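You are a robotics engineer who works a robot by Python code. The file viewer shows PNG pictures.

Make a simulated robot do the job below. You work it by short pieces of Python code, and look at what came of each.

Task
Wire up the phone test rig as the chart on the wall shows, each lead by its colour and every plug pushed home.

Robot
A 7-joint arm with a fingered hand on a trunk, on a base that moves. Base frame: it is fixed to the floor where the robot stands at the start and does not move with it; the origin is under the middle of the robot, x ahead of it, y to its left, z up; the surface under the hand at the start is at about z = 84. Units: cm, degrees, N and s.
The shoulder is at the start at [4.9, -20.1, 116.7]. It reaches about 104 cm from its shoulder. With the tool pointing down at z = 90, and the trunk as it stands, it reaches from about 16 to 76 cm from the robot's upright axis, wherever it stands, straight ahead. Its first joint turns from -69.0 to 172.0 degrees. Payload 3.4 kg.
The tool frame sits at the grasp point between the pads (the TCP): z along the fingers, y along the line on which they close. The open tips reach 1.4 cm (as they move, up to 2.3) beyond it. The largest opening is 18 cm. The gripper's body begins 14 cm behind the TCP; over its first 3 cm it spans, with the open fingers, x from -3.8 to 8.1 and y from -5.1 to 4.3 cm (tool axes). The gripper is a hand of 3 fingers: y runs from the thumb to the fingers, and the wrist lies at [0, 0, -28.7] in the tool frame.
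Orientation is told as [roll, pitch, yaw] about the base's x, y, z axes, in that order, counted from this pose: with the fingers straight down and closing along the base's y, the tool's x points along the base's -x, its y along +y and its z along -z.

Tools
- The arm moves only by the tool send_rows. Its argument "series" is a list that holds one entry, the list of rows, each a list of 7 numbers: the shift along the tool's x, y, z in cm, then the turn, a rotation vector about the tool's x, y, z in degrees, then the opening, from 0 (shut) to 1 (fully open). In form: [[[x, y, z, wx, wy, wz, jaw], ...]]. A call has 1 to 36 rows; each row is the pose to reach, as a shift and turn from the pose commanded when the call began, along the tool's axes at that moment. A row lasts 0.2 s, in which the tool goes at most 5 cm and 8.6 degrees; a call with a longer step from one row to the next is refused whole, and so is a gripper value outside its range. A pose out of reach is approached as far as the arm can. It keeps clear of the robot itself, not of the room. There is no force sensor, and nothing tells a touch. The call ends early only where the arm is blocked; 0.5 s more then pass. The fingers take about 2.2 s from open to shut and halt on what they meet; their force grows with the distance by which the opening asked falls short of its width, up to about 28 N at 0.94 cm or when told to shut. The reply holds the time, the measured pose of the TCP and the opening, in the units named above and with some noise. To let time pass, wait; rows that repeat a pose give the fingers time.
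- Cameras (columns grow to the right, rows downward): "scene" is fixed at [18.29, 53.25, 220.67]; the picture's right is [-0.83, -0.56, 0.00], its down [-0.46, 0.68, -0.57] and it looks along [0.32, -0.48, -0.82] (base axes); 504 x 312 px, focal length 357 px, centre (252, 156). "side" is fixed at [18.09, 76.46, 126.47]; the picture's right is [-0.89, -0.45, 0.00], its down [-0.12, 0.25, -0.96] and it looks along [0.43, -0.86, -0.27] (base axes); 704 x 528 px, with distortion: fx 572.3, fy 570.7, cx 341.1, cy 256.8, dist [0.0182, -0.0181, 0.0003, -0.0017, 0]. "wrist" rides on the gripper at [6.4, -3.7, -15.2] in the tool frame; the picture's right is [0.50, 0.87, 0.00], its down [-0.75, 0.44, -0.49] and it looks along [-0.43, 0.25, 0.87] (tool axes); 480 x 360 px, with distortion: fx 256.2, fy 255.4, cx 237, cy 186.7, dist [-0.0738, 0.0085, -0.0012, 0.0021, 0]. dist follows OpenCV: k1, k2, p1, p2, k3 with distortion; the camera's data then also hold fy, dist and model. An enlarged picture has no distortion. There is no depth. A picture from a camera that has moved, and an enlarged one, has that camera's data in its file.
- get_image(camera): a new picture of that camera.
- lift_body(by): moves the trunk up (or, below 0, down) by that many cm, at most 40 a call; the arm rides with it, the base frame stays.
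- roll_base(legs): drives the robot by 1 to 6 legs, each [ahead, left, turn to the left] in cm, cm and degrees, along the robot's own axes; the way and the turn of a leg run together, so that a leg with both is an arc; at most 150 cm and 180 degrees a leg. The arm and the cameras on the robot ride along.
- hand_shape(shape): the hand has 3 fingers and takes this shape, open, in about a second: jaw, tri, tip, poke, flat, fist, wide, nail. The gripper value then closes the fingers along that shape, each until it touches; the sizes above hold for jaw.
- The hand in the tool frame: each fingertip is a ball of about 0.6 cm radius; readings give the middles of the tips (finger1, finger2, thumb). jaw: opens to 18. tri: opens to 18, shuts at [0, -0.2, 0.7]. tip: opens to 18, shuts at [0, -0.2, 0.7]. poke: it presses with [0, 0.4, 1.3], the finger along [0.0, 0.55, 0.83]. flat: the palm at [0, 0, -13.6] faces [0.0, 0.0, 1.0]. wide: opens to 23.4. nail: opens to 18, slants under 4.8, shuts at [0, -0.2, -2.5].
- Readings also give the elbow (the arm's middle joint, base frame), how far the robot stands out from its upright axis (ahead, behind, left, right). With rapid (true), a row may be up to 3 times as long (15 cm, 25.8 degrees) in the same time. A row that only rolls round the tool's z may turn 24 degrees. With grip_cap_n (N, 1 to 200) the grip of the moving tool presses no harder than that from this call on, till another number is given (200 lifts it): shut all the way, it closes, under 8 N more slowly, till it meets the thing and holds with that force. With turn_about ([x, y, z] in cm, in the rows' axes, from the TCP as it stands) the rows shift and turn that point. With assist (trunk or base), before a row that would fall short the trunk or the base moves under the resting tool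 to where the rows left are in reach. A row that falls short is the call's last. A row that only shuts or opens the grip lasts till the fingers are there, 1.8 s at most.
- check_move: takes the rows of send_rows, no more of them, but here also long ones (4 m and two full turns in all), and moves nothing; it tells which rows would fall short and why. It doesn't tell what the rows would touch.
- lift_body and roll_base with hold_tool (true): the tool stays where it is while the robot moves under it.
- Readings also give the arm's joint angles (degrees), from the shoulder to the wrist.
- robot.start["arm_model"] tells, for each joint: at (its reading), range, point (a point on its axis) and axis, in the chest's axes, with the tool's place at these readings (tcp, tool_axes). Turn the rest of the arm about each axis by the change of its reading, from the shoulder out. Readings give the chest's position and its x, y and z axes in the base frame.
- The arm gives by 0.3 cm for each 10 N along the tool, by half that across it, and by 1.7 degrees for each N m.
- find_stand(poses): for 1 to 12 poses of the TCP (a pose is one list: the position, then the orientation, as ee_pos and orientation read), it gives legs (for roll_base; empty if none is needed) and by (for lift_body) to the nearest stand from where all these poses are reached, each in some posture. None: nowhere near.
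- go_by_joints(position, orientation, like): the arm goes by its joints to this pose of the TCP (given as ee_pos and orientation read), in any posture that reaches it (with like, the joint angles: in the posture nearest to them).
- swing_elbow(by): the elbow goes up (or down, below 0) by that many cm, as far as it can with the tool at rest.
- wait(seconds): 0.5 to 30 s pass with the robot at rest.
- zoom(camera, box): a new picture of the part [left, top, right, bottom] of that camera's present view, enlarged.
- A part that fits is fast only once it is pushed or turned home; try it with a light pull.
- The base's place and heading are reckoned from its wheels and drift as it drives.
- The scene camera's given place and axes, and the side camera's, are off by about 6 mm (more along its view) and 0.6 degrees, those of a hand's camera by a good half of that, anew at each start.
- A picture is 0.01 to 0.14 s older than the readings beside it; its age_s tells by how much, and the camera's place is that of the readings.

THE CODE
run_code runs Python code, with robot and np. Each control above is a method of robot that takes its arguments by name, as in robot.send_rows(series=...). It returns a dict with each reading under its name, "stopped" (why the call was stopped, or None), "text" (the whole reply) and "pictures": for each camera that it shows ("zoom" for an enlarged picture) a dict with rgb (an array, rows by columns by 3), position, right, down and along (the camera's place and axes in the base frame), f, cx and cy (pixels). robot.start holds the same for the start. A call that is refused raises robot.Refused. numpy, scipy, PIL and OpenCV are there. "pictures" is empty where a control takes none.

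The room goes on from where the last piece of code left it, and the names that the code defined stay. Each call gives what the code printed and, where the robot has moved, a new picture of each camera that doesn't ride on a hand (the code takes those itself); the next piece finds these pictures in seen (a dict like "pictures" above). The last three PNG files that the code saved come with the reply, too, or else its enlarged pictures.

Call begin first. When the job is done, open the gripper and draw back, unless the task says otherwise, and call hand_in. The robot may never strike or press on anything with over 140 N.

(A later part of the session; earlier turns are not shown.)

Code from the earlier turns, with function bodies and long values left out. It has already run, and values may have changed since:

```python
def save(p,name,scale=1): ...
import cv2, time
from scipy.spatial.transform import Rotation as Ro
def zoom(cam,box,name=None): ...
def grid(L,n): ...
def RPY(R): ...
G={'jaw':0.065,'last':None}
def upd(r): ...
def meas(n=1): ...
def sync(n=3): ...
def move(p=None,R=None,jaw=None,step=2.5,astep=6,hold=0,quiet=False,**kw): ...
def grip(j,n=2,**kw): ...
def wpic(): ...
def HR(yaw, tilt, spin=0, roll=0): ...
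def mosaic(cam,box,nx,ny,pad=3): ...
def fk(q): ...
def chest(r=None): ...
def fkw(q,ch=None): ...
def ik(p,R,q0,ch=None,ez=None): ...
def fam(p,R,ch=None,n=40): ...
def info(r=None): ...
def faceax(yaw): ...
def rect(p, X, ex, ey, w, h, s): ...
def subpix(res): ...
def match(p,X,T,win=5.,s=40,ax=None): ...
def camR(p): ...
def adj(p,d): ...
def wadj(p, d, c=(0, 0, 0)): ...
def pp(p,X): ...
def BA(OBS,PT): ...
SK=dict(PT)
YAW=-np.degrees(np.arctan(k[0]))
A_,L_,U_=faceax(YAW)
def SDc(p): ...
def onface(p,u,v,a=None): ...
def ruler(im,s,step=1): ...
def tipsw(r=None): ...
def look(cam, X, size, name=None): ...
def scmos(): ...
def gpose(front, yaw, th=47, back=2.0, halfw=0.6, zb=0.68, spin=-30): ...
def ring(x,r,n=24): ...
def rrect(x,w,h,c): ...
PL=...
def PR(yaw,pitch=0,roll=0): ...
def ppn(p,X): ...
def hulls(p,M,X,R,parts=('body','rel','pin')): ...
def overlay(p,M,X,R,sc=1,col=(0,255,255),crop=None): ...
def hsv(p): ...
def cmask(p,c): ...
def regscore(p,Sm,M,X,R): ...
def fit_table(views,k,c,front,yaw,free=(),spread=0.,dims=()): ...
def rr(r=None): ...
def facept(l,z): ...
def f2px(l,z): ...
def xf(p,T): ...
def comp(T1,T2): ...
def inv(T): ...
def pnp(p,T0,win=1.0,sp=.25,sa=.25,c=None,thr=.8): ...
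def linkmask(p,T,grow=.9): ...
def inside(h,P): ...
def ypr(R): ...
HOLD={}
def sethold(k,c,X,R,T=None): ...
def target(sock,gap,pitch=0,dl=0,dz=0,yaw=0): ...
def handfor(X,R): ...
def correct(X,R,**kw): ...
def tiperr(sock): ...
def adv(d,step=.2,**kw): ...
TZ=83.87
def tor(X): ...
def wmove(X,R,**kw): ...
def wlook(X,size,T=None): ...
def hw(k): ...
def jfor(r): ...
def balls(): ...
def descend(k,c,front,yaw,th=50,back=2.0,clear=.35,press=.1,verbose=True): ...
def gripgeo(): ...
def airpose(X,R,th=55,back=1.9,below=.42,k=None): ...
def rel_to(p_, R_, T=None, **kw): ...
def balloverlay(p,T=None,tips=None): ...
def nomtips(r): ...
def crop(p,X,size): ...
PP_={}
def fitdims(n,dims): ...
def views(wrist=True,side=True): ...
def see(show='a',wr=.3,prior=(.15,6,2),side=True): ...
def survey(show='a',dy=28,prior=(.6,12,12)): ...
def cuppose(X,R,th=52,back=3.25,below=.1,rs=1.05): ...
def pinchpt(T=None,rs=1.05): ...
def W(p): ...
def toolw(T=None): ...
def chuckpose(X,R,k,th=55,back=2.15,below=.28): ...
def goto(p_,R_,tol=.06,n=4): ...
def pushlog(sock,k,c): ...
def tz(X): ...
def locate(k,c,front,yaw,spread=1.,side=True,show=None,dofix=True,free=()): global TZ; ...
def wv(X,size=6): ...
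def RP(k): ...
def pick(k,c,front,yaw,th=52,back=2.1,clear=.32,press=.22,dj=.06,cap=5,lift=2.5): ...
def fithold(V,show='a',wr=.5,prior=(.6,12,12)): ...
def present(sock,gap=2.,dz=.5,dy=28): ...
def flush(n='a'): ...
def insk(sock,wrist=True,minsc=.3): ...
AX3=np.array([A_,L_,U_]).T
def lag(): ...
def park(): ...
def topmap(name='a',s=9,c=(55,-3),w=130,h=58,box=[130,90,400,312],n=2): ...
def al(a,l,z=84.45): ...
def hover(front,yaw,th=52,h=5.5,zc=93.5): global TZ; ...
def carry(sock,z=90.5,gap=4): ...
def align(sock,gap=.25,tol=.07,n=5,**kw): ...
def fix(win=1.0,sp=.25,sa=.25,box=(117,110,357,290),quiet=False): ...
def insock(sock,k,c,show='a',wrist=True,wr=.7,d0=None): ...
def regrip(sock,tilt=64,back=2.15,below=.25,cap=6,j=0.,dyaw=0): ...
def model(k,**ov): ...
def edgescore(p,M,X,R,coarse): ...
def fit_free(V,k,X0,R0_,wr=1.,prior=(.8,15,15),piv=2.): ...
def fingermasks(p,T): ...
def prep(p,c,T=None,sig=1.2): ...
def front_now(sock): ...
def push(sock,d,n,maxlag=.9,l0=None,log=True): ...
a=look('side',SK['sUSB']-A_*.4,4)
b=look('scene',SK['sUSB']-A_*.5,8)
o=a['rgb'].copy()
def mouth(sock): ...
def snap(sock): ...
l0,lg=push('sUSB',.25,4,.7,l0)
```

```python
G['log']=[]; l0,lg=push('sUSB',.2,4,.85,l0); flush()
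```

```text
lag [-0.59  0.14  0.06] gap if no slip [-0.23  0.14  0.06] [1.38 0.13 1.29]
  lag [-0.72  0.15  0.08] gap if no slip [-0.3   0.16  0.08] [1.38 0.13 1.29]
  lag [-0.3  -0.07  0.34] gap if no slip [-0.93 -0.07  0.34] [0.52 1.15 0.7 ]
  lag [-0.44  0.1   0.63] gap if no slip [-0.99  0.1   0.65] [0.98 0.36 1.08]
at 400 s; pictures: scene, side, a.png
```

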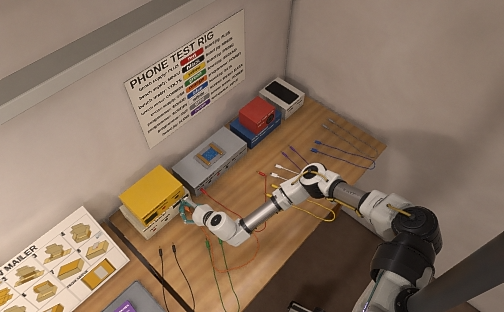

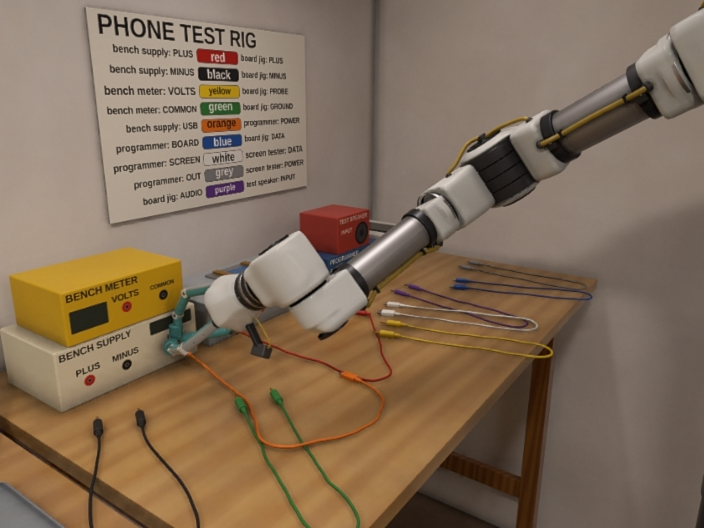

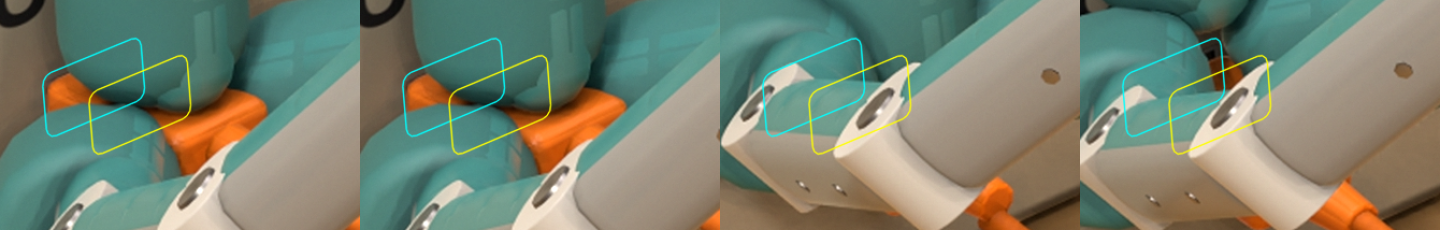

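```python
G['log']=[]; move(G['p']-A_*.8+[0,0,1.2],step=.3,quiet=True); grip(jfor(2.1),grip_cap_n=200); move(G['p']-A_*3+[0,0,3.5],step=.8,quiet=True)
g=insock('sUSB','A','orange'); save(mouth('sUSB'),'b.png',1.5)
```

```text
sUSB gap 0.09 (depth 0.81) yaw -2.2 pitch 2.5 roll -1.8 off [ 0.04 -0.  ] [0.84, 0.7] [0.93, 0.93]
at 404 s; pictures: scene, side, a.png, b.png
```

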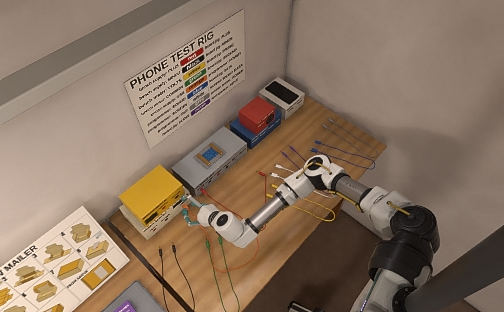

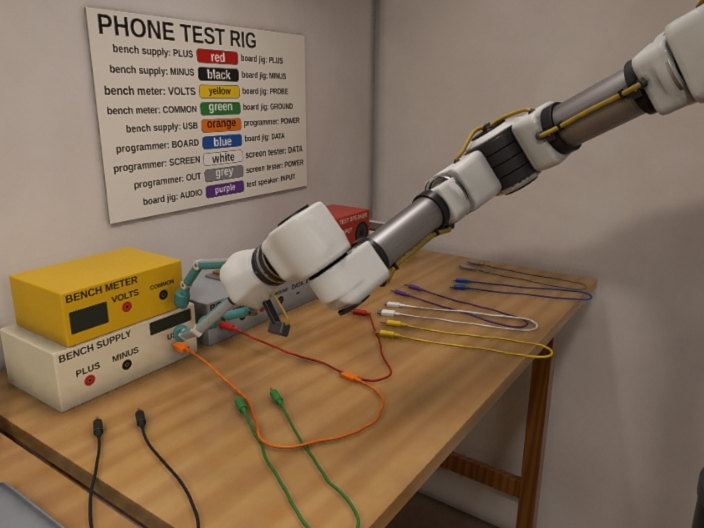

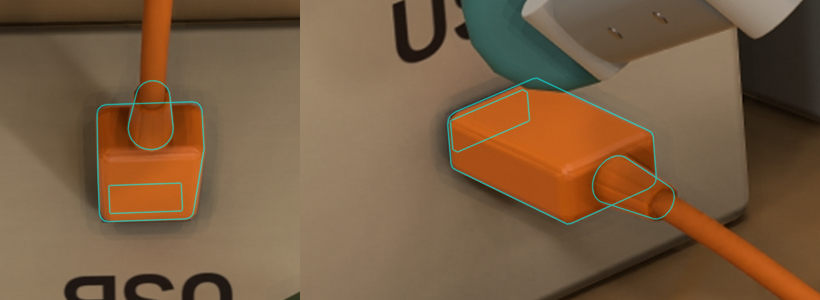

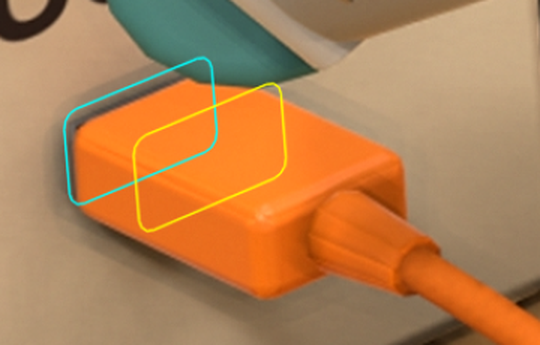

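```python
def cup(sock,tilt=62,back=3.55,below=0.,rs=.98):
    X,R=G['plug']; Rh=HR(YAW,tilt,-30); P=X-R[:,0]*back-U_*below
    C=P+rs/2*(A_*np.cos(np.radians(tilt))+U_*np.sin(np.radians(tilt))); p_=C-.7*Rh[:,2]
    if abs(G['jaw']-jfor(1.6))>.02: grip(jfor(1.6),grip_cap_n=200)
    if np.linalg.norm(toolw(G['Tn'])[0]-p_)>1.5: rel_to(p_+[0,0,1.2],Rh); G['Tn']=fix(quiet=True)[0]
    e=goto(p_,Rh,tol=.08); grip(jfor(rs),3,grip_cap_n=3); G['Tn']=fix(quiet=True)[0]; print('cup',e,rr()); G['log'].append(cv2.resize(wv(X-R[:,0]*2.6),None,fx=230/260,fy=230/260))
def cuppush(sock,d,n,maxlag=.95,rs=.98):
    l0=lag()
    for i in range(n):
        adv(d,step=.1,grip_cap_n=30); snap(sock); lg=lag()-l0; print('  lag',lg,'tips',(pinchpt(rs=rs)-SK[sock])@AX3,rr())
        if lg[0]<-maxlag: break
    return l0,lg
G['log']=[]; cup('sUSB'); l0,lg=cuppush('sUSB',.3,6); flush()
```

```text
cup (array([-0.07, -0.05, -0.08]), 1) [1.06 1.05 0.94]
  lag [-0.02  0.05  0.01] tips [-3.42  0.17 -0.21] [1.06 1.05 0.94]
  lag [-0.03  0.13  0.01] tips [-3.13  0.25 -0.2 ] [1.07 1.05 1.03]
  lag [-0.28  0.14 -0.05] tips [-3.08  0.26 -0.27] [0.97 0.75 0.93]
  lag [-0.49  0.15 -0.05] tips [-2.99  0.27 -0.27] [0.97 0.75 0.92]
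  lag [-0.73  0.18 -0.08] tips [-2.93  0.3  -0.3 ] [1.07 0.54 1.02]
  lag [-0.99  0.2  -0.08] tips [-2.89  0.33 -0.3 ] [0.92 0.54 1.02]
at 417 s; pictures: scene, side, a.png
```

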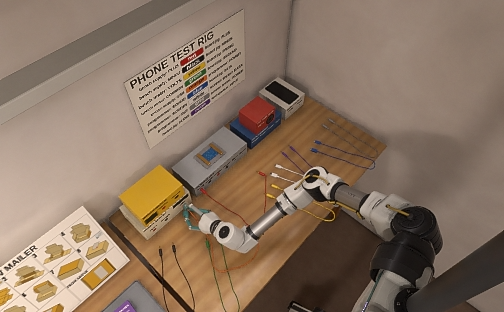

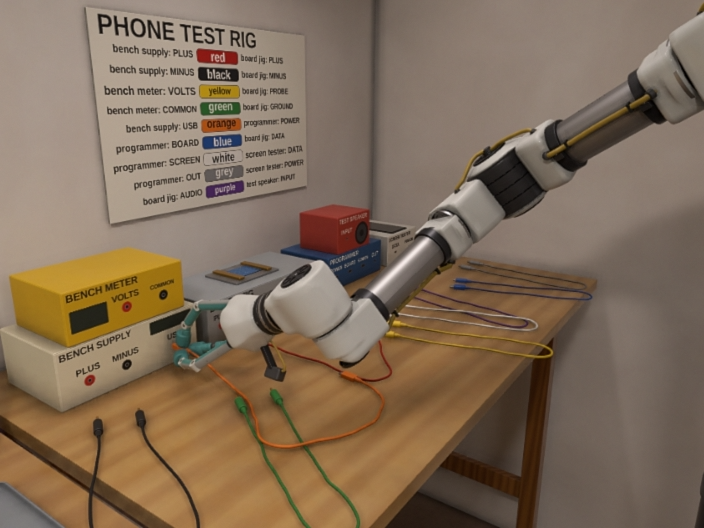

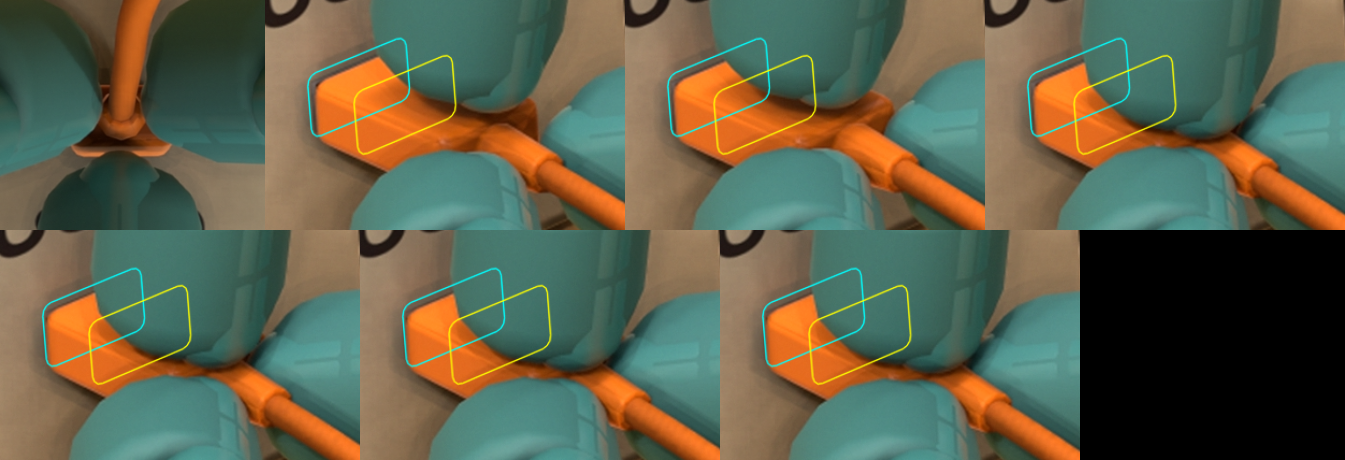

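```python
def release(lg=None,up=3.5):
    if lg is not None: adv(min(lg[0]*.85,0),step=.2)
    grip(jfor(RP(HOLD['k'])+.45),grip_cap_n=200); move(G['p']-A_*1.+[0,0,1.5],step=.6,quiet=True); move(G['p']-A_*3+[0,0,up],step=1,quiet=True)
release(lg); G['log']=[]; insk('sUSB'); G['log'].append(mouth('sUSB')); flush()
```

```text
sUSB gap 0.06 (depth 0.84) yaw -0.9 pitch 1.2 roll -0.2 off [0.04 0.01] [0.86, 0.51] [0.83, 0.85]
at 422 s; pictures: scene, side, a.png
```

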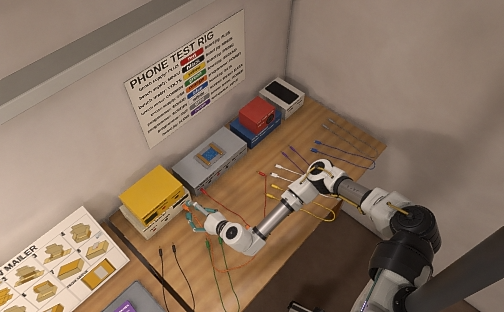

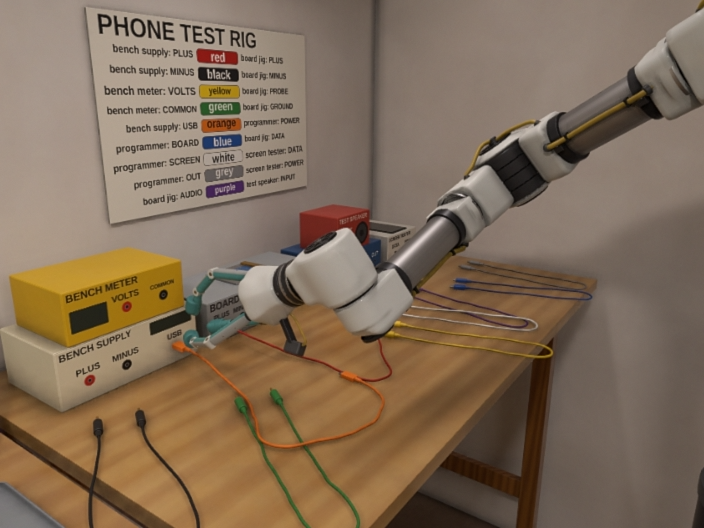

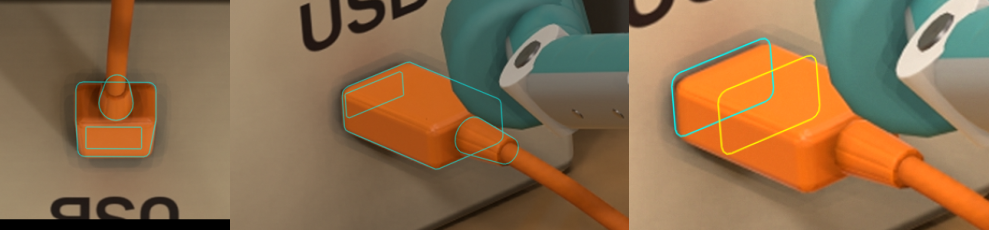

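```python
def park(p=(68,-16,108),tilt=30):
    move([*G['p'][:2],max(G['p'][2],96)],quiet=True); move(p,HR(YAW,tilt,-30),step=3,quiet=True); info()
park(); topmap(c=(57,15),w=90,h=52,s=11,box=[130,140,340,312])
```

```text
[80.0, 65.6, -85.9, 113.8, 57.9, -71.1, 1.9] el [22.85, -33.99, 132.24] out [69.6, 27.7, 26.9, 61.9] base [1.44, 19.92, 0.2] ch [2.62, 19.03, 135.28]
at 426 s; pictures: scene, side, a.png
```

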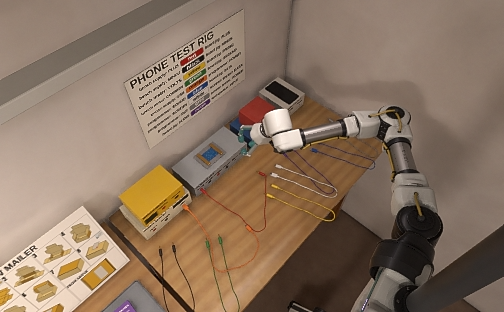

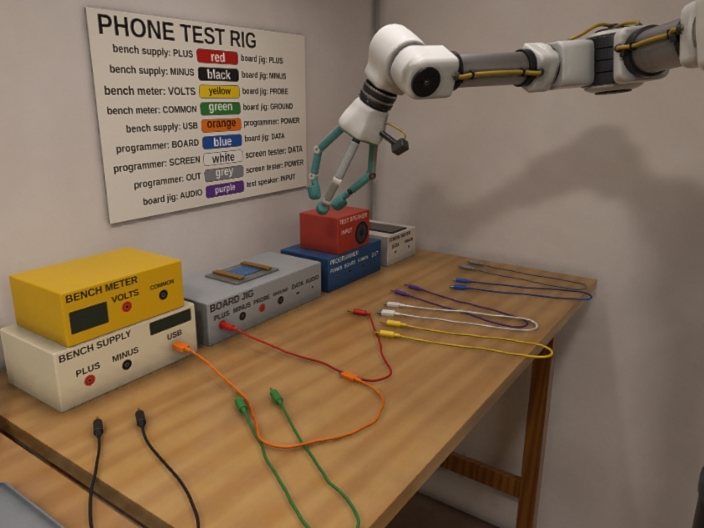

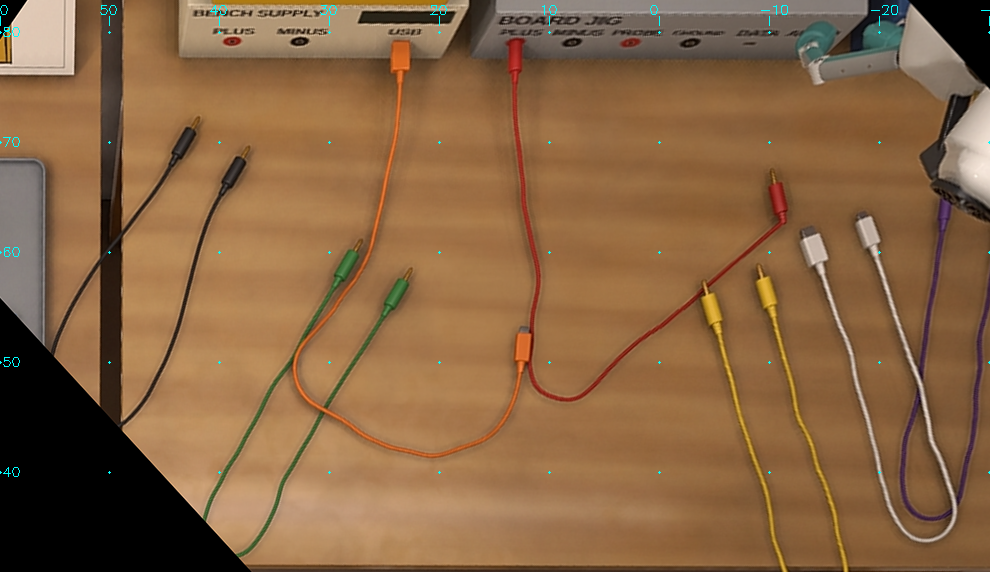

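```python
def start(sock,depth=.42,dy=28):
    G['wide']=False; present(sock,dy=dy); e=align(sock,tol=.08,n=3)
    move(G['ideal']+G['T'][0].T@A_*(.25+depth),step=.15,quiet=True); G['Tn']=fix(quiet=True)[0]; print('started',front_now(sock),rr()); G['log'].append(mouth(sock))
    grip(jfor(RP(HOLD['k'])+.55),grip_cap_n=200); g=insk(sock); flush(); return g
def present(sock,gap=2.,dz=.5,dy=28):
    p_,R_=handfor(*target(sock,gap,dz=dz)); move(p_,R_,step=1.,astep=4,quiet=True); survey(None,dy); G['log']=[G['im']]
    if G['sc'][-1]<.2: flush(); raise RuntimeError('poor survey')
k,c,X,y,_=PP_['grR']; hover(X,y,th=46)
front,yaw=locate(k,c,X,y,spread=.5)
pick(k,c,front,yaw,th=46,back=2.0)
```

```text
[60.9, 15.5, -102.1, 103.6, 22.9, -110.4, 70.2] el [37.13, -7.66, 115.62] out [59.3, 27.6, 26.9, 34.0] base [1.45, 19.92, 0.2] ch [2.58, 19.57, 135.15]
plug [60.38 14.14 84.45] (a,l 57.6 23.0) yaw -39.3 score 0.99 {}
centre 0.02 axial -0.15 yaw 0.4 sc 0.97; ez -0.08 down [0.1  0.03 0.2 ] [0.67 2.48 0.64] [1.74 1.71 1.7 ]
closed [1.21 0.84 1.06] lifted [1.3  0.93 1.06]
at 439 s; pictures: scene, side, a.png
```

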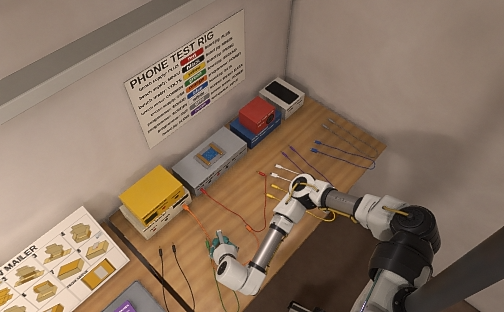

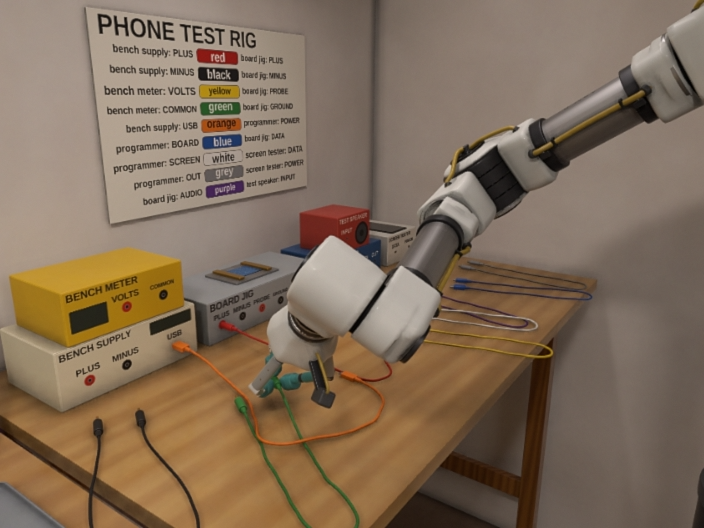

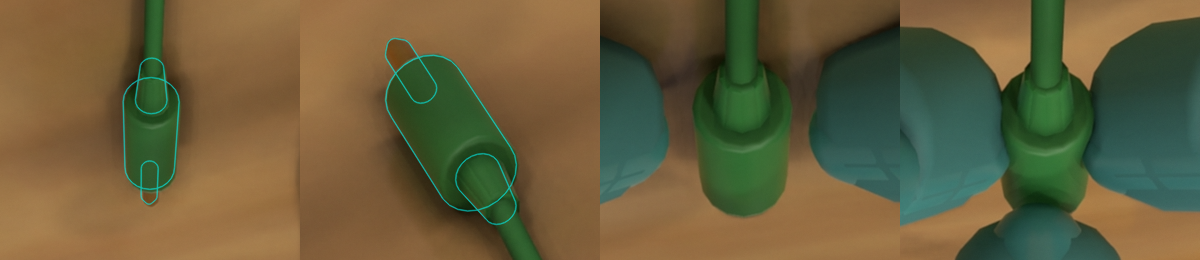

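```python
carry('jGROUND',z=89.5); g=start('jGROUND')
```

```text
[1.3  0.8  1.12]
[69.7, 57.9, -111.4, 103.2, 10.6, -48.6, 39.7] el [25.43, -31.05, 125.68] out [69.4, 27.7, 26.9, 59.8] base [1.44, 19.93, 0.2] ch [2.58, 19.08, 134.93]
  in hand [-0.05  0.    0.  ] [ 1.85 -1.55] ypr [26.34  1.78  0.49] [0.32, 0.22, 0.46]
  pinch 1.87 behind, 0.23 above axis; top tip 0.99 behind, 1.23 above; lean 42.1
  in hand [-0.02  0.   -0.01] [ 1.1 -0.2] ypr [-0.25  1.15 -0.09] [0.32, 0.13]
  tip depth,left,up [-0.26  0.01  0.06] r [1.25 0.78 1.12]
  in hand [ 0.01 -0.   -0.01] [ 0.06 -0.03] ypr [ 0.21  0.29 -0.02] [0.31, 0.15]
  tip depth,left,up [-0.28  0.02  0.  ] r [1.25 0.78 1.12]
started [-1.17 -0.   -0.  ] [1.22 0.78 1.12]
jGROUND gap 1.15 (depth 0.35) yaw 0.6 pitch 9.3 roll -0.0 off [ 0.04 -0.  ] [0.91, 0.34] [1.37, 0.25]
at 455 s; pictures: scene, side, a.png
```

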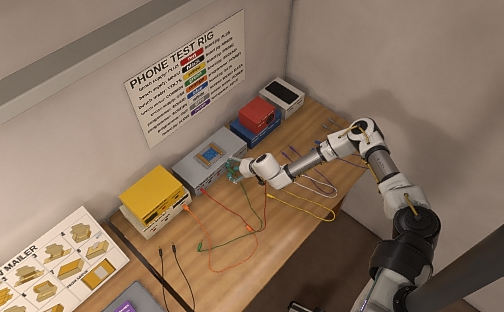

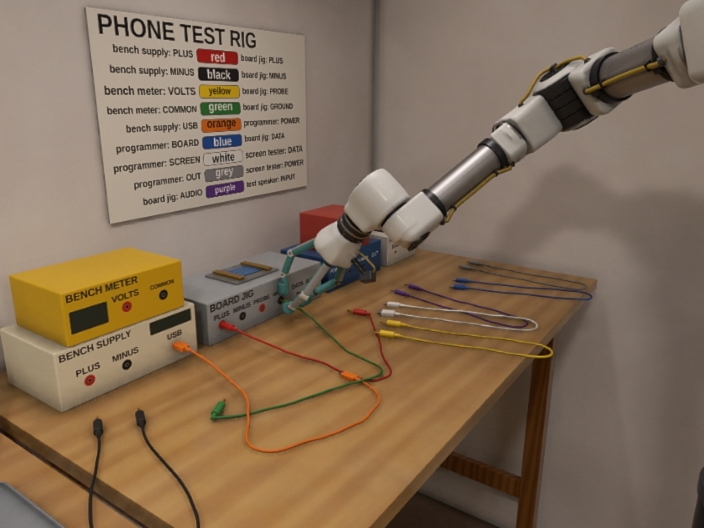

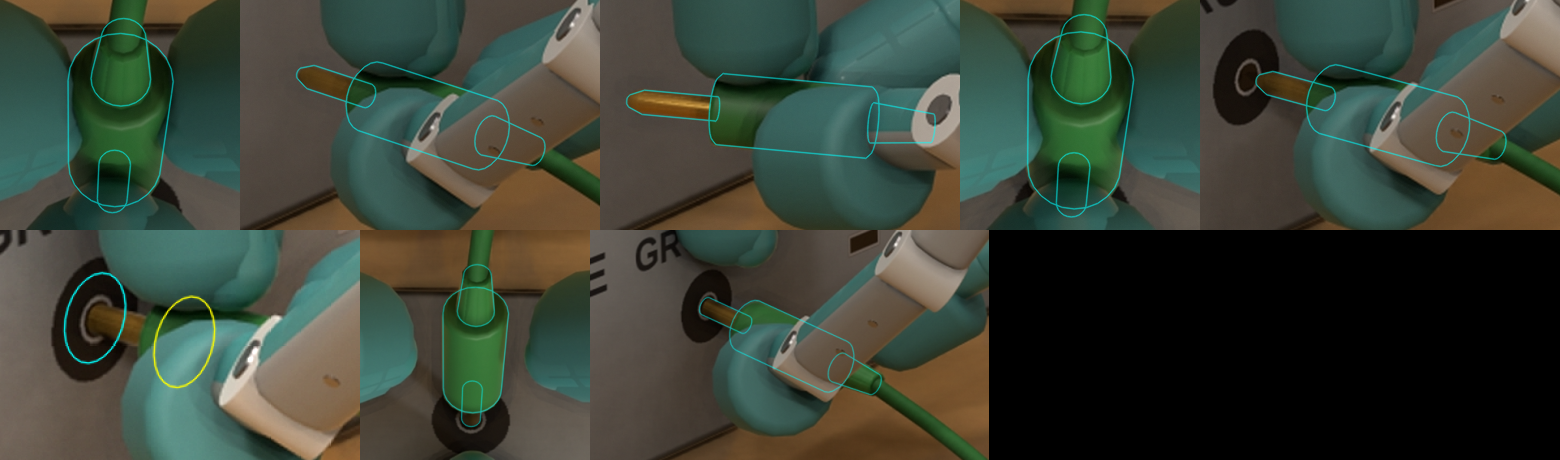

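```python
def seat(sock,tilt=64,back=2.2,below=.25,final=.95):
    k=HOLD['k']; pin=PL[k]['pin']; G['log']=[]
    regrip(sock,tilt=tilt,back=back,below=below,cap=6); X,R=G['plug']; r=rr()
    if r[0]+r[2]<2*RP(k)-.75: G['log'].append(mouth(sock)); flush(); raise RuntimeError('regrip empty')
    l0=lag(); d=(SK[sock]-(X-R[:,0]*back))@AX3
    move(G['p']+G['T'][0].T@(L_*d[1]+U_*d[2]+A_*.15),step=.1,quiet=True); snap(sock)
    gap=lambda:-(pinchpt(rs=1.15)-SK[sock])@A_-back
    print('  level: gap %.2f'%gap(),'lag',lag()-l0,rr())
    for i in range(12):
        g=gap(); cap=6 if i==0 else 10 if g>pin-.65 else 13 if g>pin-.95 else 22
        adv(.3,step=.1,grip_cap_n=cap); snap(sock); lg=lag()-l0; g=gap(); print('  cap',cap,'gap %.2f'%g,'lag',lg,rr())
        if g>pin-.75 and lg[0]<-.42: flush(); raise RuntimeError('blocked early')
        if lg[0]<-final and g<.05 or lg[0]<-1.25 or g<-.7: break
    G['log']=G['log'][:3]+G['log'][-1:]
    release(lg); g=insk(sock); flush(); return g
g=seat('jGROUND')
```

```text
regrip (array([-0.04, -0.01,  0.03]), 1) [1.28 0.82 0.91]
fix n 4 res 0.001 shift [ 0.09  0.13 -0.04] rot [ 0.02 -0.01 -0.01]
  level: gap 0.95 lag [-0.01  0.01  0.02] [1.41 0.74 0.91]
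  cap 6 gap 0.88 lag [-0.25 -0.02  0.01] [1.41 0.74 0.91]
  cap 10 gap 0.48 lag [-0.15  0.01 -0.03] [1.33 0.64 0.83]
  cap 22 gap 0.06 lag [-0.03 -0.2   0.24] [0.97 0.45 0.86]
  cap 22 gap -0.17 lag [-0.1  -0.16 -0.05] [1.02 0.89 0.8 ]
  cap 22 gap -0.39 lag [-0.18 -0.87 -0.15] [2.42 2.12 0.47]
  cap 22 gap -0.55 lag [-0.32 -0.89 -0.14] [2.53 2.24 0.51]
  cap 22 gap -1.22 lag [ 0.05 -0.02  0.07] [2.05 1.61 0.93]
jGROUND gap 0.69 (depth 0.81) yaw -1.6 pitch 4.0 roll 0.0 off [0.03 0.02] [0.9, 0.7] [1.16, 1.08]
at 476 s; pictures: scene, side, a.png
```

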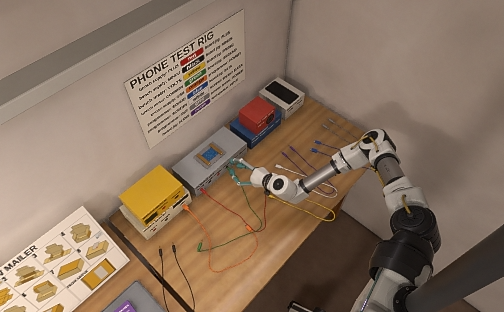

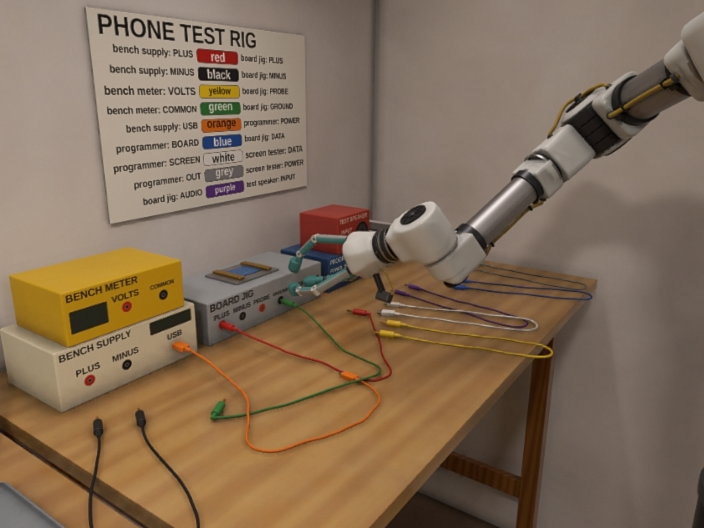

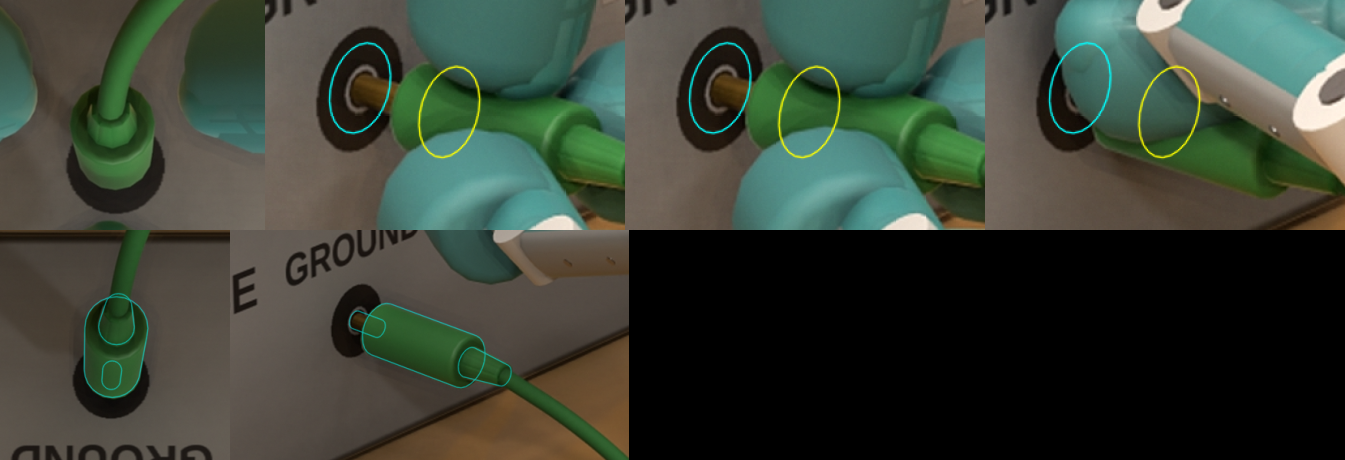

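```python
def cuppush(sock,d,n,maxlag=.95,rs=.9,cap=6,rise=0):
    l0=lag(); L=PL[HOLD['k']]['L']
    for i in range(n):
        move(G['p']+G['T'][0].T@(A_*d+U_*(rise if i in(1,2) else 0)),step=.1,quiet=True,grip_cap_n=cap); snap(sock); lg=lag()-l0; t=(pinchpt(rs=rs)-SK[sock])@AX3; print('  lag',lg,'tips',t,rr())
        if lg[0]<-maxlag and t[0]>-L-.62 or lg[0]<-1.25 or t[0]>-L+.1: break
    return l0,lg
G['log']=[]; cup('jGROUND',tilt=64,back=3.5,below=-.03,rs=.9); l0,lg=cuppush('jGROUND',.3,8,rise=.08)
release(lg); g=insk('jGROUND'); G['log']=G['log'][:2]+G['log'][3:-1:2]+G['log'][-1:]; flush()
```

```text
cup (array([ 0.03, -0.  , -0.06]), 2) [0.79 0.7  1.04]
  lag [-0.19  0.01 -0.03] tips [-4.03  0.16 -0.29] [0.79 0.61 0.94]
  lag [-0.26 -0.03  0.03] tips [-3.8   0.12 -0.15] [0.79 0.37 0.94]
  lag [-0.36 -0.04 -0.04] tips [-3.6   0.11 -0.13] [0.87 0.61 0.94]
  lag [-0.55 -0.01 -0.04] tips [-3.49  0.14 -0.13] [0.78 0.61 0.88]
  lag [-0.78  0.05 -0.04] tips [-3.42  0.19 -0.13] [0.78 0.44 0.88]
  lag [-1.02  0.09 -0.09] tips [-3.36  0.24 -0.19] [0.78 0.44 0.88]
  lag [-1.27  0.09 -0.08] tips [-3.31  0.24 -0.18] [0.78 0.44 0.88]
jGROUND gap 0.62 (depth 0.88) yaw 0.5 pitch 2.5 roll 0.0 off [0.03 0.02] [0.95, 0.71] [1.09, 1.09]
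at 495 s; pictures: scene, side, a.png
```

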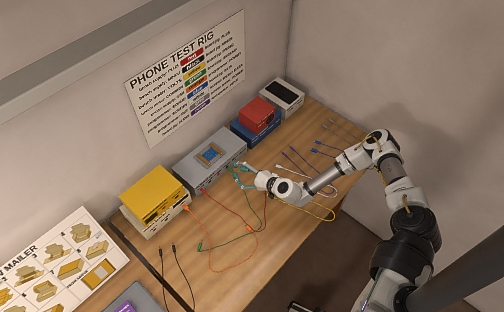

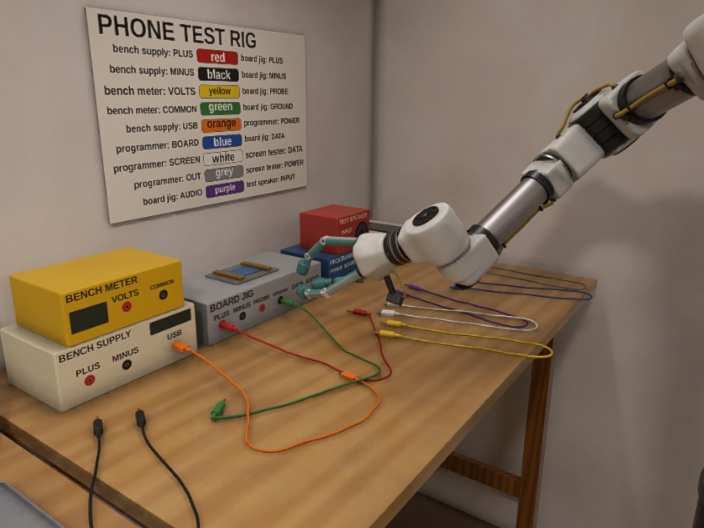

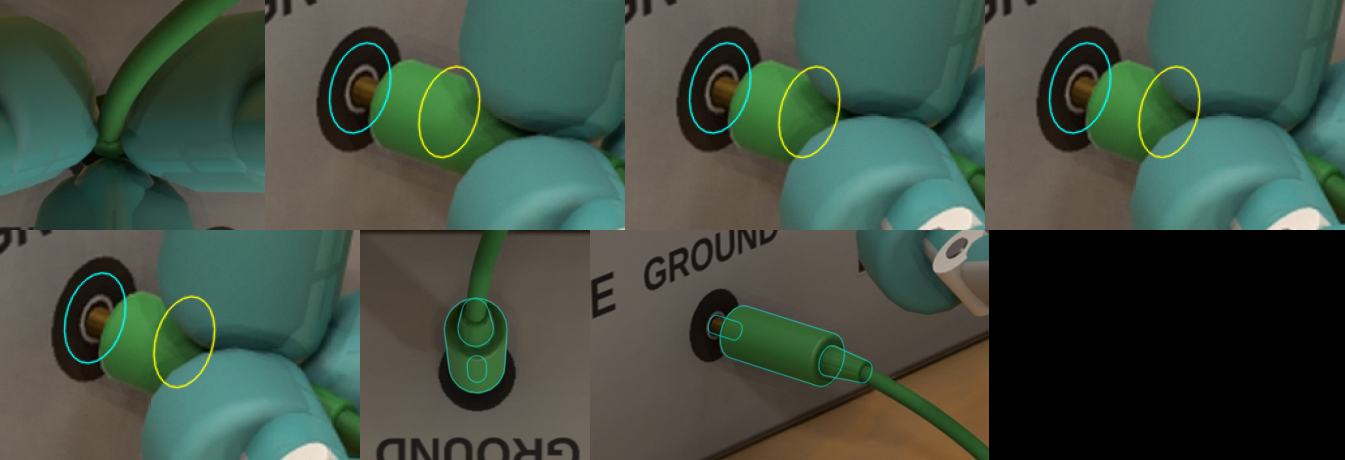

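```python
def wiggle(d,rad=.12,turns=2,n=6,**kw):
    # advance by d along the socket's axis while circling; ends on the axis
    Tt=G['T'][0].T; N=turns*n; rows=[]
    for i in range(1,N+3):
        s=min(1,i/(n*.8)); a=2*np.pi*i/n; r_=rad*(i<=N)
        v=G['R'].T@(Tt@(A_*d*s+r_*(L_*np.sin(a)+U_*np.cos(a)))); rows.append([*map(float,v),0,0,0,float(G['jaw'])])
    r=upd(robot.send_rows(series=[rows],**kw)); G['p']=G['p']+Tt@A_*d
    if r['stopped']: print(r['text']); sync(); raise RuntimeError('stopped')
G['log']=[]
X,R=G['plug']; p_,R_=chuckpose(X,R,'ban',th=62,back=2.2,below=.35)
rel_to(p_+[0,0,1.],R_); G['Tn']=fix(quiet=True)[0]
regrip('jGROUND',tilt=64,back=2.2,below=.35,cap=12); G['Tn']=fix(quiet=True)[0]; l0=lag(); t=(pinchpt(rs=1.15)-SK['jGROUND'])@AX3; print(t)
move(G['p']-L_*t[1]+U_*(-.33-t[2]),quiet=True)
for i in range(5):
    wiggle(.35 if i<2 else .25); snap('jGROUND'); lg=lag()-l0; t=(pinchpt(rs=1.15)-SK['jGROUND'])@AX3; print('lag',lg,'pinch',t,rr())
    if lg[0]<-.6: break
flush()
```

```text
regrip (array([ 0.08, -0.04, -0.04]), 1) [1.19 0.9  1.05]
[-2.67  0.02 -0.43]
lag [-0.15  0.03  0.07] pinch [-2.47  0.03 -0.26] [1.12 0.82 0.99]
lag [-0.36  0.07  0.05] pinch [-2.33  0.08 -0.28] [1.14 0.82 0.99]
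lag [-0.39  0.07  0.03] pinch [-2.11  0.07 -0.3 ] [1.16 0.82 0.99]
lag [-0.34  0.07  0.02] pinch [-1.82  0.07 -0.32] [1.21 0.88 0.99]
fix n 4 res 0.002 shift [ 0.06  0.28 -0.17] rot [0.01 0.   0.01]
lag [-0.54  0.11  0.01] pinch [-1.76  0.11 -0.32] [1.08 0.84 0.99]
at 516 s; pictures: scene, side, a.png
```

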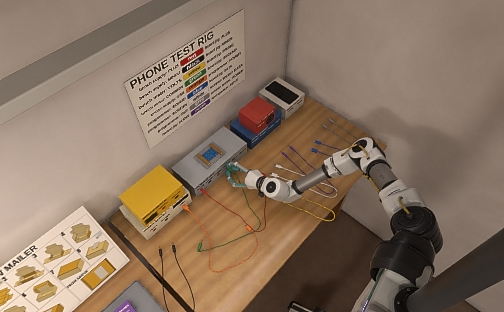

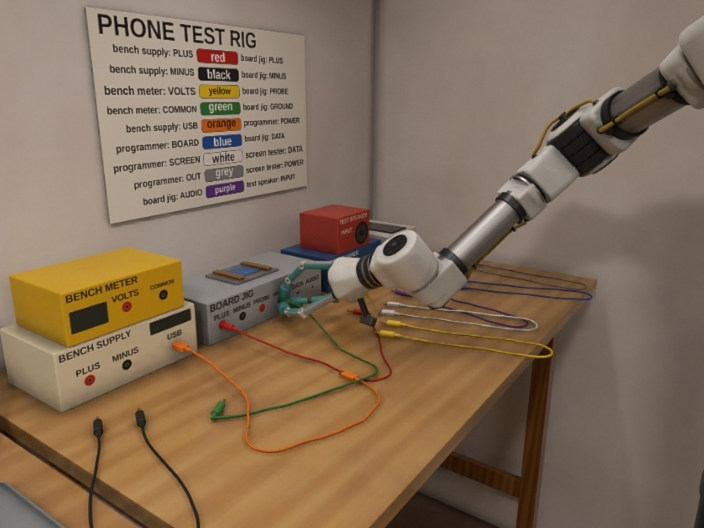

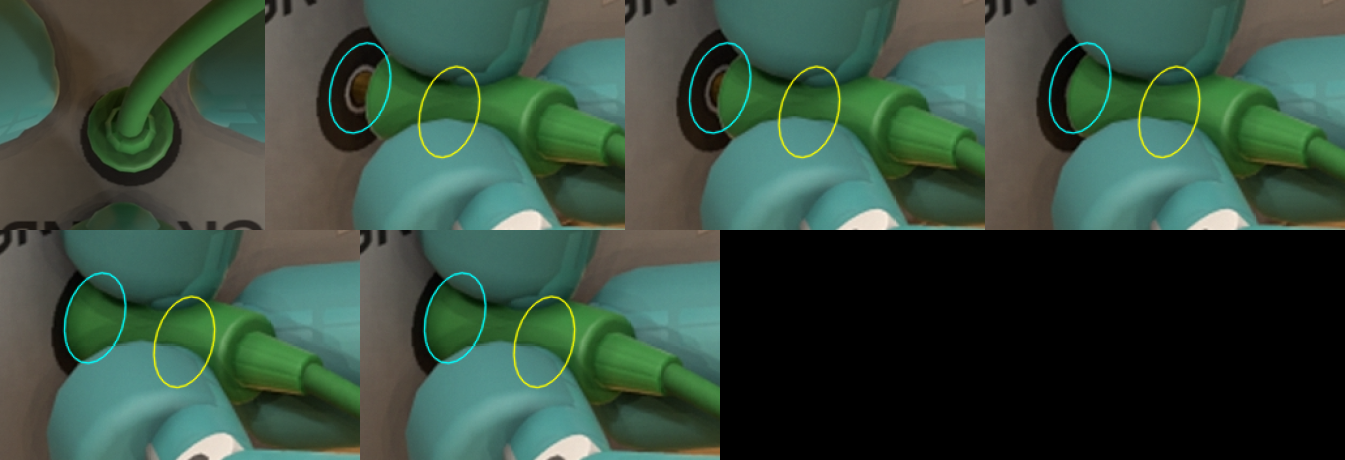

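```python
def drive(sock,l0,back,maxlag=.55,caps=(8,12),n=9,step=.3,rs=1.15):
    pin=PL[HOLD['k']]['pin']; last=None
    for i in range(n):
        wiggle(step,grip_cap_n=caps[min(i,len(caps)-1)]); snap(sock); lg=lag()-l0; t=(pinchpt(rs=rs)-SK[sock])@AX3; g=-t[0]-back; r=rr()
        print('  gap %.2f'%g,'lag',lg,'lz',t[1:],r)
        if r[0]+r[2]<2*RP(HOLD['k'])-.8 or abs(r[0]-r[2])>.6: print('  grip lost'); break
        if lg[0]<-maxlag and last is not None and last-g<.13: break
        if lg[0]<-maxlag-.3 or g<-.75: break
        last=g
    return lg
def seat(sock,tilt=64,back=2.2,below=.3):
    k=HOLD['k']; G['log']=[]
    regrip(sock,tilt=tilt,back=back,below=below,cap=6); X,R=G['plug']; r=rr()
    if r[0]+r[2]<2*RP(k)-.8: G['log'].append(mouth(sock)); flush(); raise RuntimeError('regrip empty')
    G['Tn']=fix(quiet=True)[0]; l0=lag(); t=(pinchpt(rs=1.15)-SK[sock])@AX3
    move(G['p']+G['T'][0].T@(-L_*t[1]+U_*(-below+.02-t[2])+A_*.15),step=.1,quiet=True); snap(sock)
    lg=drive(sock,l0,back); G['log']=G['log'][:3]+G['log'][-1:]
    release(lg); g=insk(sock); flush(); return g
release(lg); G['log']=[]; insk('jGROUND'); flush('b')
park(); topmap(c=(57,15),w=90,h=52,s=11,box=[130,140,340,312])
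```

```text
jGROUND gap -0.00 (depth 1.50) yaw 0.2 pitch 0.3 roll -0.0 off [0.03 0.03] [0.87, 0.72] [0.97, 1.09]
[90.4, 65.4, -98.9, 113.5, 59.3, -67.0, 4.5] el [23.13, -34.22, 134.94] out [69.6, 27.7, 26.9, 62.0] base [1.44, 19.93, 0.2] ch [2.49, 19.19, 135.67]
at 524 s; pictures: scene, side, b.png, a.png
```

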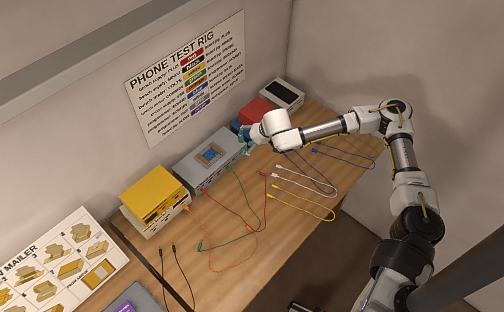

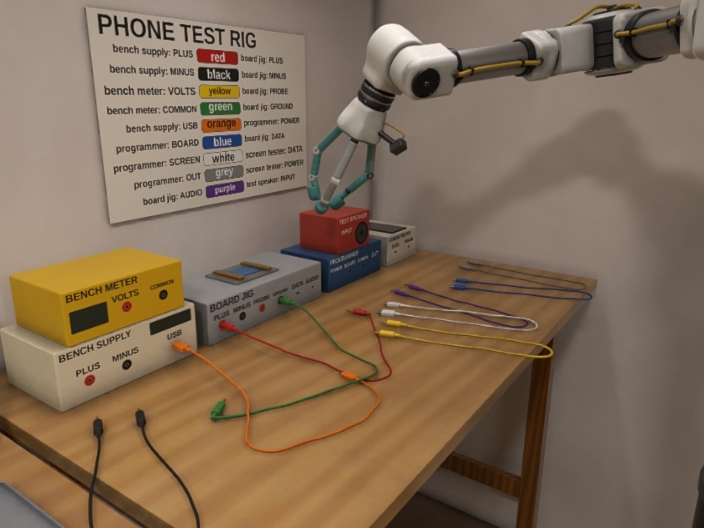

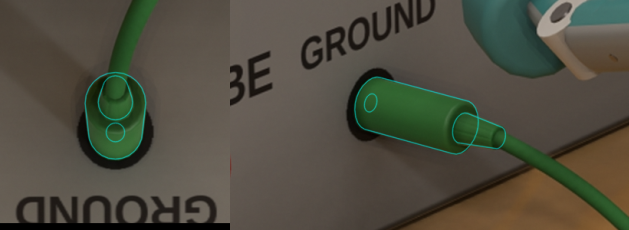

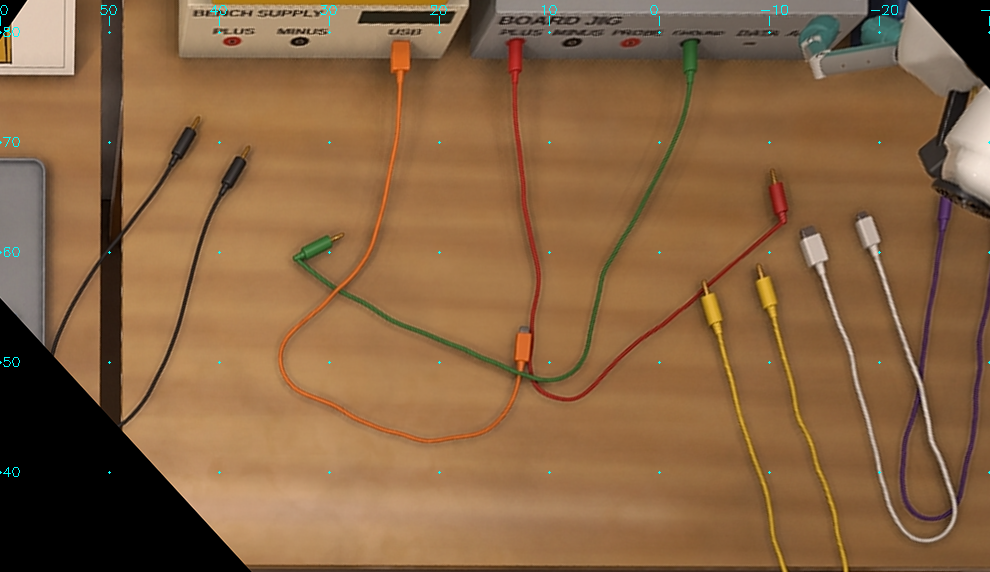

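```python
def refix(p=None):
    # after driving: wide search against the faces, then average the offset over a few small moves
    pic=W(zoom('wrist',(60,90,420,360))); T,n,e=pnp(pic,G['T'],2.5,1.5,1.); print('refix',n,round(e,3),T[1],Ro.from_matrix(T[0]).as_rotvec(degrees=True))
    if n<6: raise RuntimeError('no fix')
    G['T']=T; L=[];D=[]
    for d in([0,1,0],[0,-1,.5],[.5,0,-.5],[-.5,0,0]):
        move(G['p']+d,quiet=True); pic=W(zoom('wrist',(60,90,420,360))); T,n,e=pnp(pic,G['T'],1.,.3,.3); c,R=toolw(T)
        L.append((Ro.from_matrix(T[0]).as_rotvec()[2],c,G['p'].copy(),np.array(G['last']['ee_pos'])))
    Rz=Ro.from_euler('z',np.mean([l[0] for l in L])).as_matrix()
    G['T']=(Rz,np.mean([l[1]-Rz@l[2] for l in L],0)); c=G['p']; print('offset here',Rz@c+G['T'][1]-c,'yaw',np.degrees(np.mean([l[0] for l in L])).round(2),'cmd-read',np.mean([l[2]-l[3] for l in L],0))
move([66,-2,100],HR(YAW,45,-30),step=3,quiet=True)
r=upd(robot.roll_base(legs=[[4,22,0]])); print(r['stopped']); sync(); info(); refix()
```

```text
None
[76.7, 54.1, -106.5, 121.7, 20.0, -70.9, 37.6] el [32.51, -7.75, 128.13] out [66.9, 28.2, 26.9, 57.6] base [6.6, 41.61, 0.2] ch [6.59, 41.11, 134.92]
refix 37 0.003 [-0.39  0.4  -0.05] [ 0.05  0.17 -0.12]
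offset here [-0.13  0.08 -0.16] yaw -0.07 cmd-read [0.01 0.01 0.03]
at 533 s; pictures: scene, side, 1072_zoom.png, 1074_zoom.png, 1076_zoom.png
```

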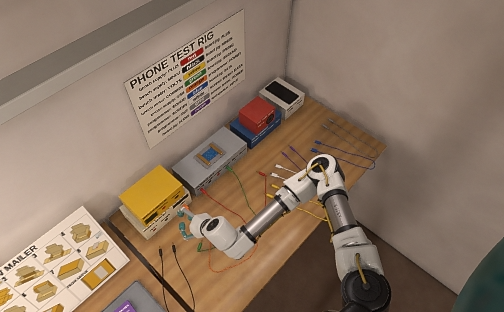

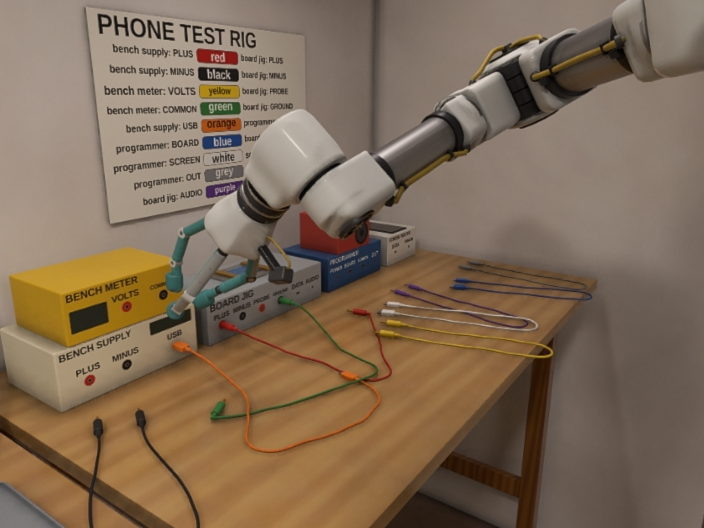

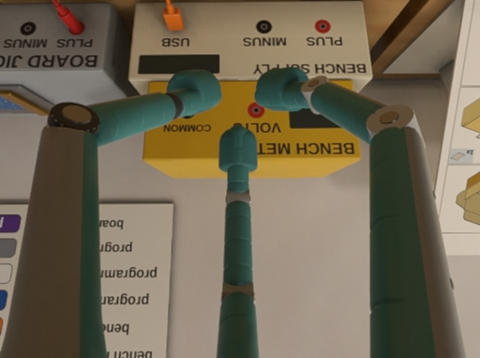

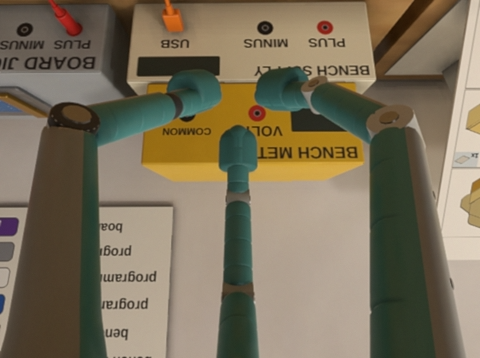

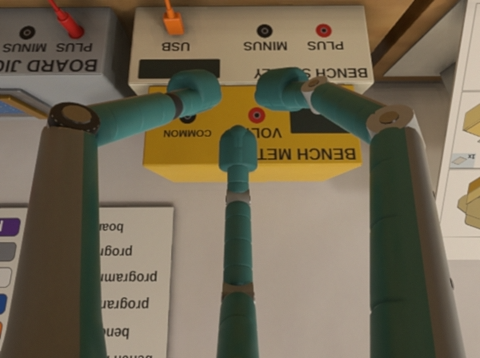

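```python
def sidefind(k,c,a,l,rel,spread=1.):
    global TZ; X=al(a,l); TZ=tz(X); mid=X-faceax(YAW+rel)[0]*1.4; V=[look('side',mid,12)]
    X,yw,R,sc,ex,M=fit_table(V,k,c,X,YAW+rel,spread=spread); print('side: a,l %.1f %.1f rel yaw %.1f score %.2f'%(X@A_,X@L_,yw-YAW,sc)); G['sf']=overlay(V[0],M,X,R,1,crop=(300,260)); return X,yw
X,y=sidefind('ban','green',61,29.8,-65)
gp,gR=gpose(X,y,th=44); q,e,el=ik(tor(gp),gR,np.array(G['last']['joint angles'])); print(q.round(),e,el)
hover(X,y,th=44)
front,yaw=locate('ban','green',X,y,spread=.5,side=False,dofix=False); G['pics']=[G['sf']]+G['pics']
pick('ban','green',front,yaw,th=44,back=1.75)
```

```text
side: a,l 61.3 29.7 rel yaw -62.8 score 0.98
[  59.   22.  -96.   89.   35. -110.   84.] 0.00021107642191436603 [ 39.75  10.61 115.39]
[71.1, 23.4, -104.4, 97.2, 47.5, -110.6, 90.9] el [42.59, 9.5, 121.79] out [62.2, 28.2, 26.9, 40.2] base [6.6, 41.61, 0.2] ch [6.6, 41.37, 134.84]
plug [64.86 20.41 84.44] (a,l 61.1 29.9) yaw -71.4 score 1.05 {}
centre 0.05 axial 0.27 yaw -0.0 sc 0.94; ez -0.01 down [ 0.04 -0.05  0.19] [0.54 2.37 0.62] [1.68 1.75 1.73]
closed [1.11 0.7  1.31] lifted [1.29 1.22 1.18]
at 545 s; pictures: scene, side, a.png
```

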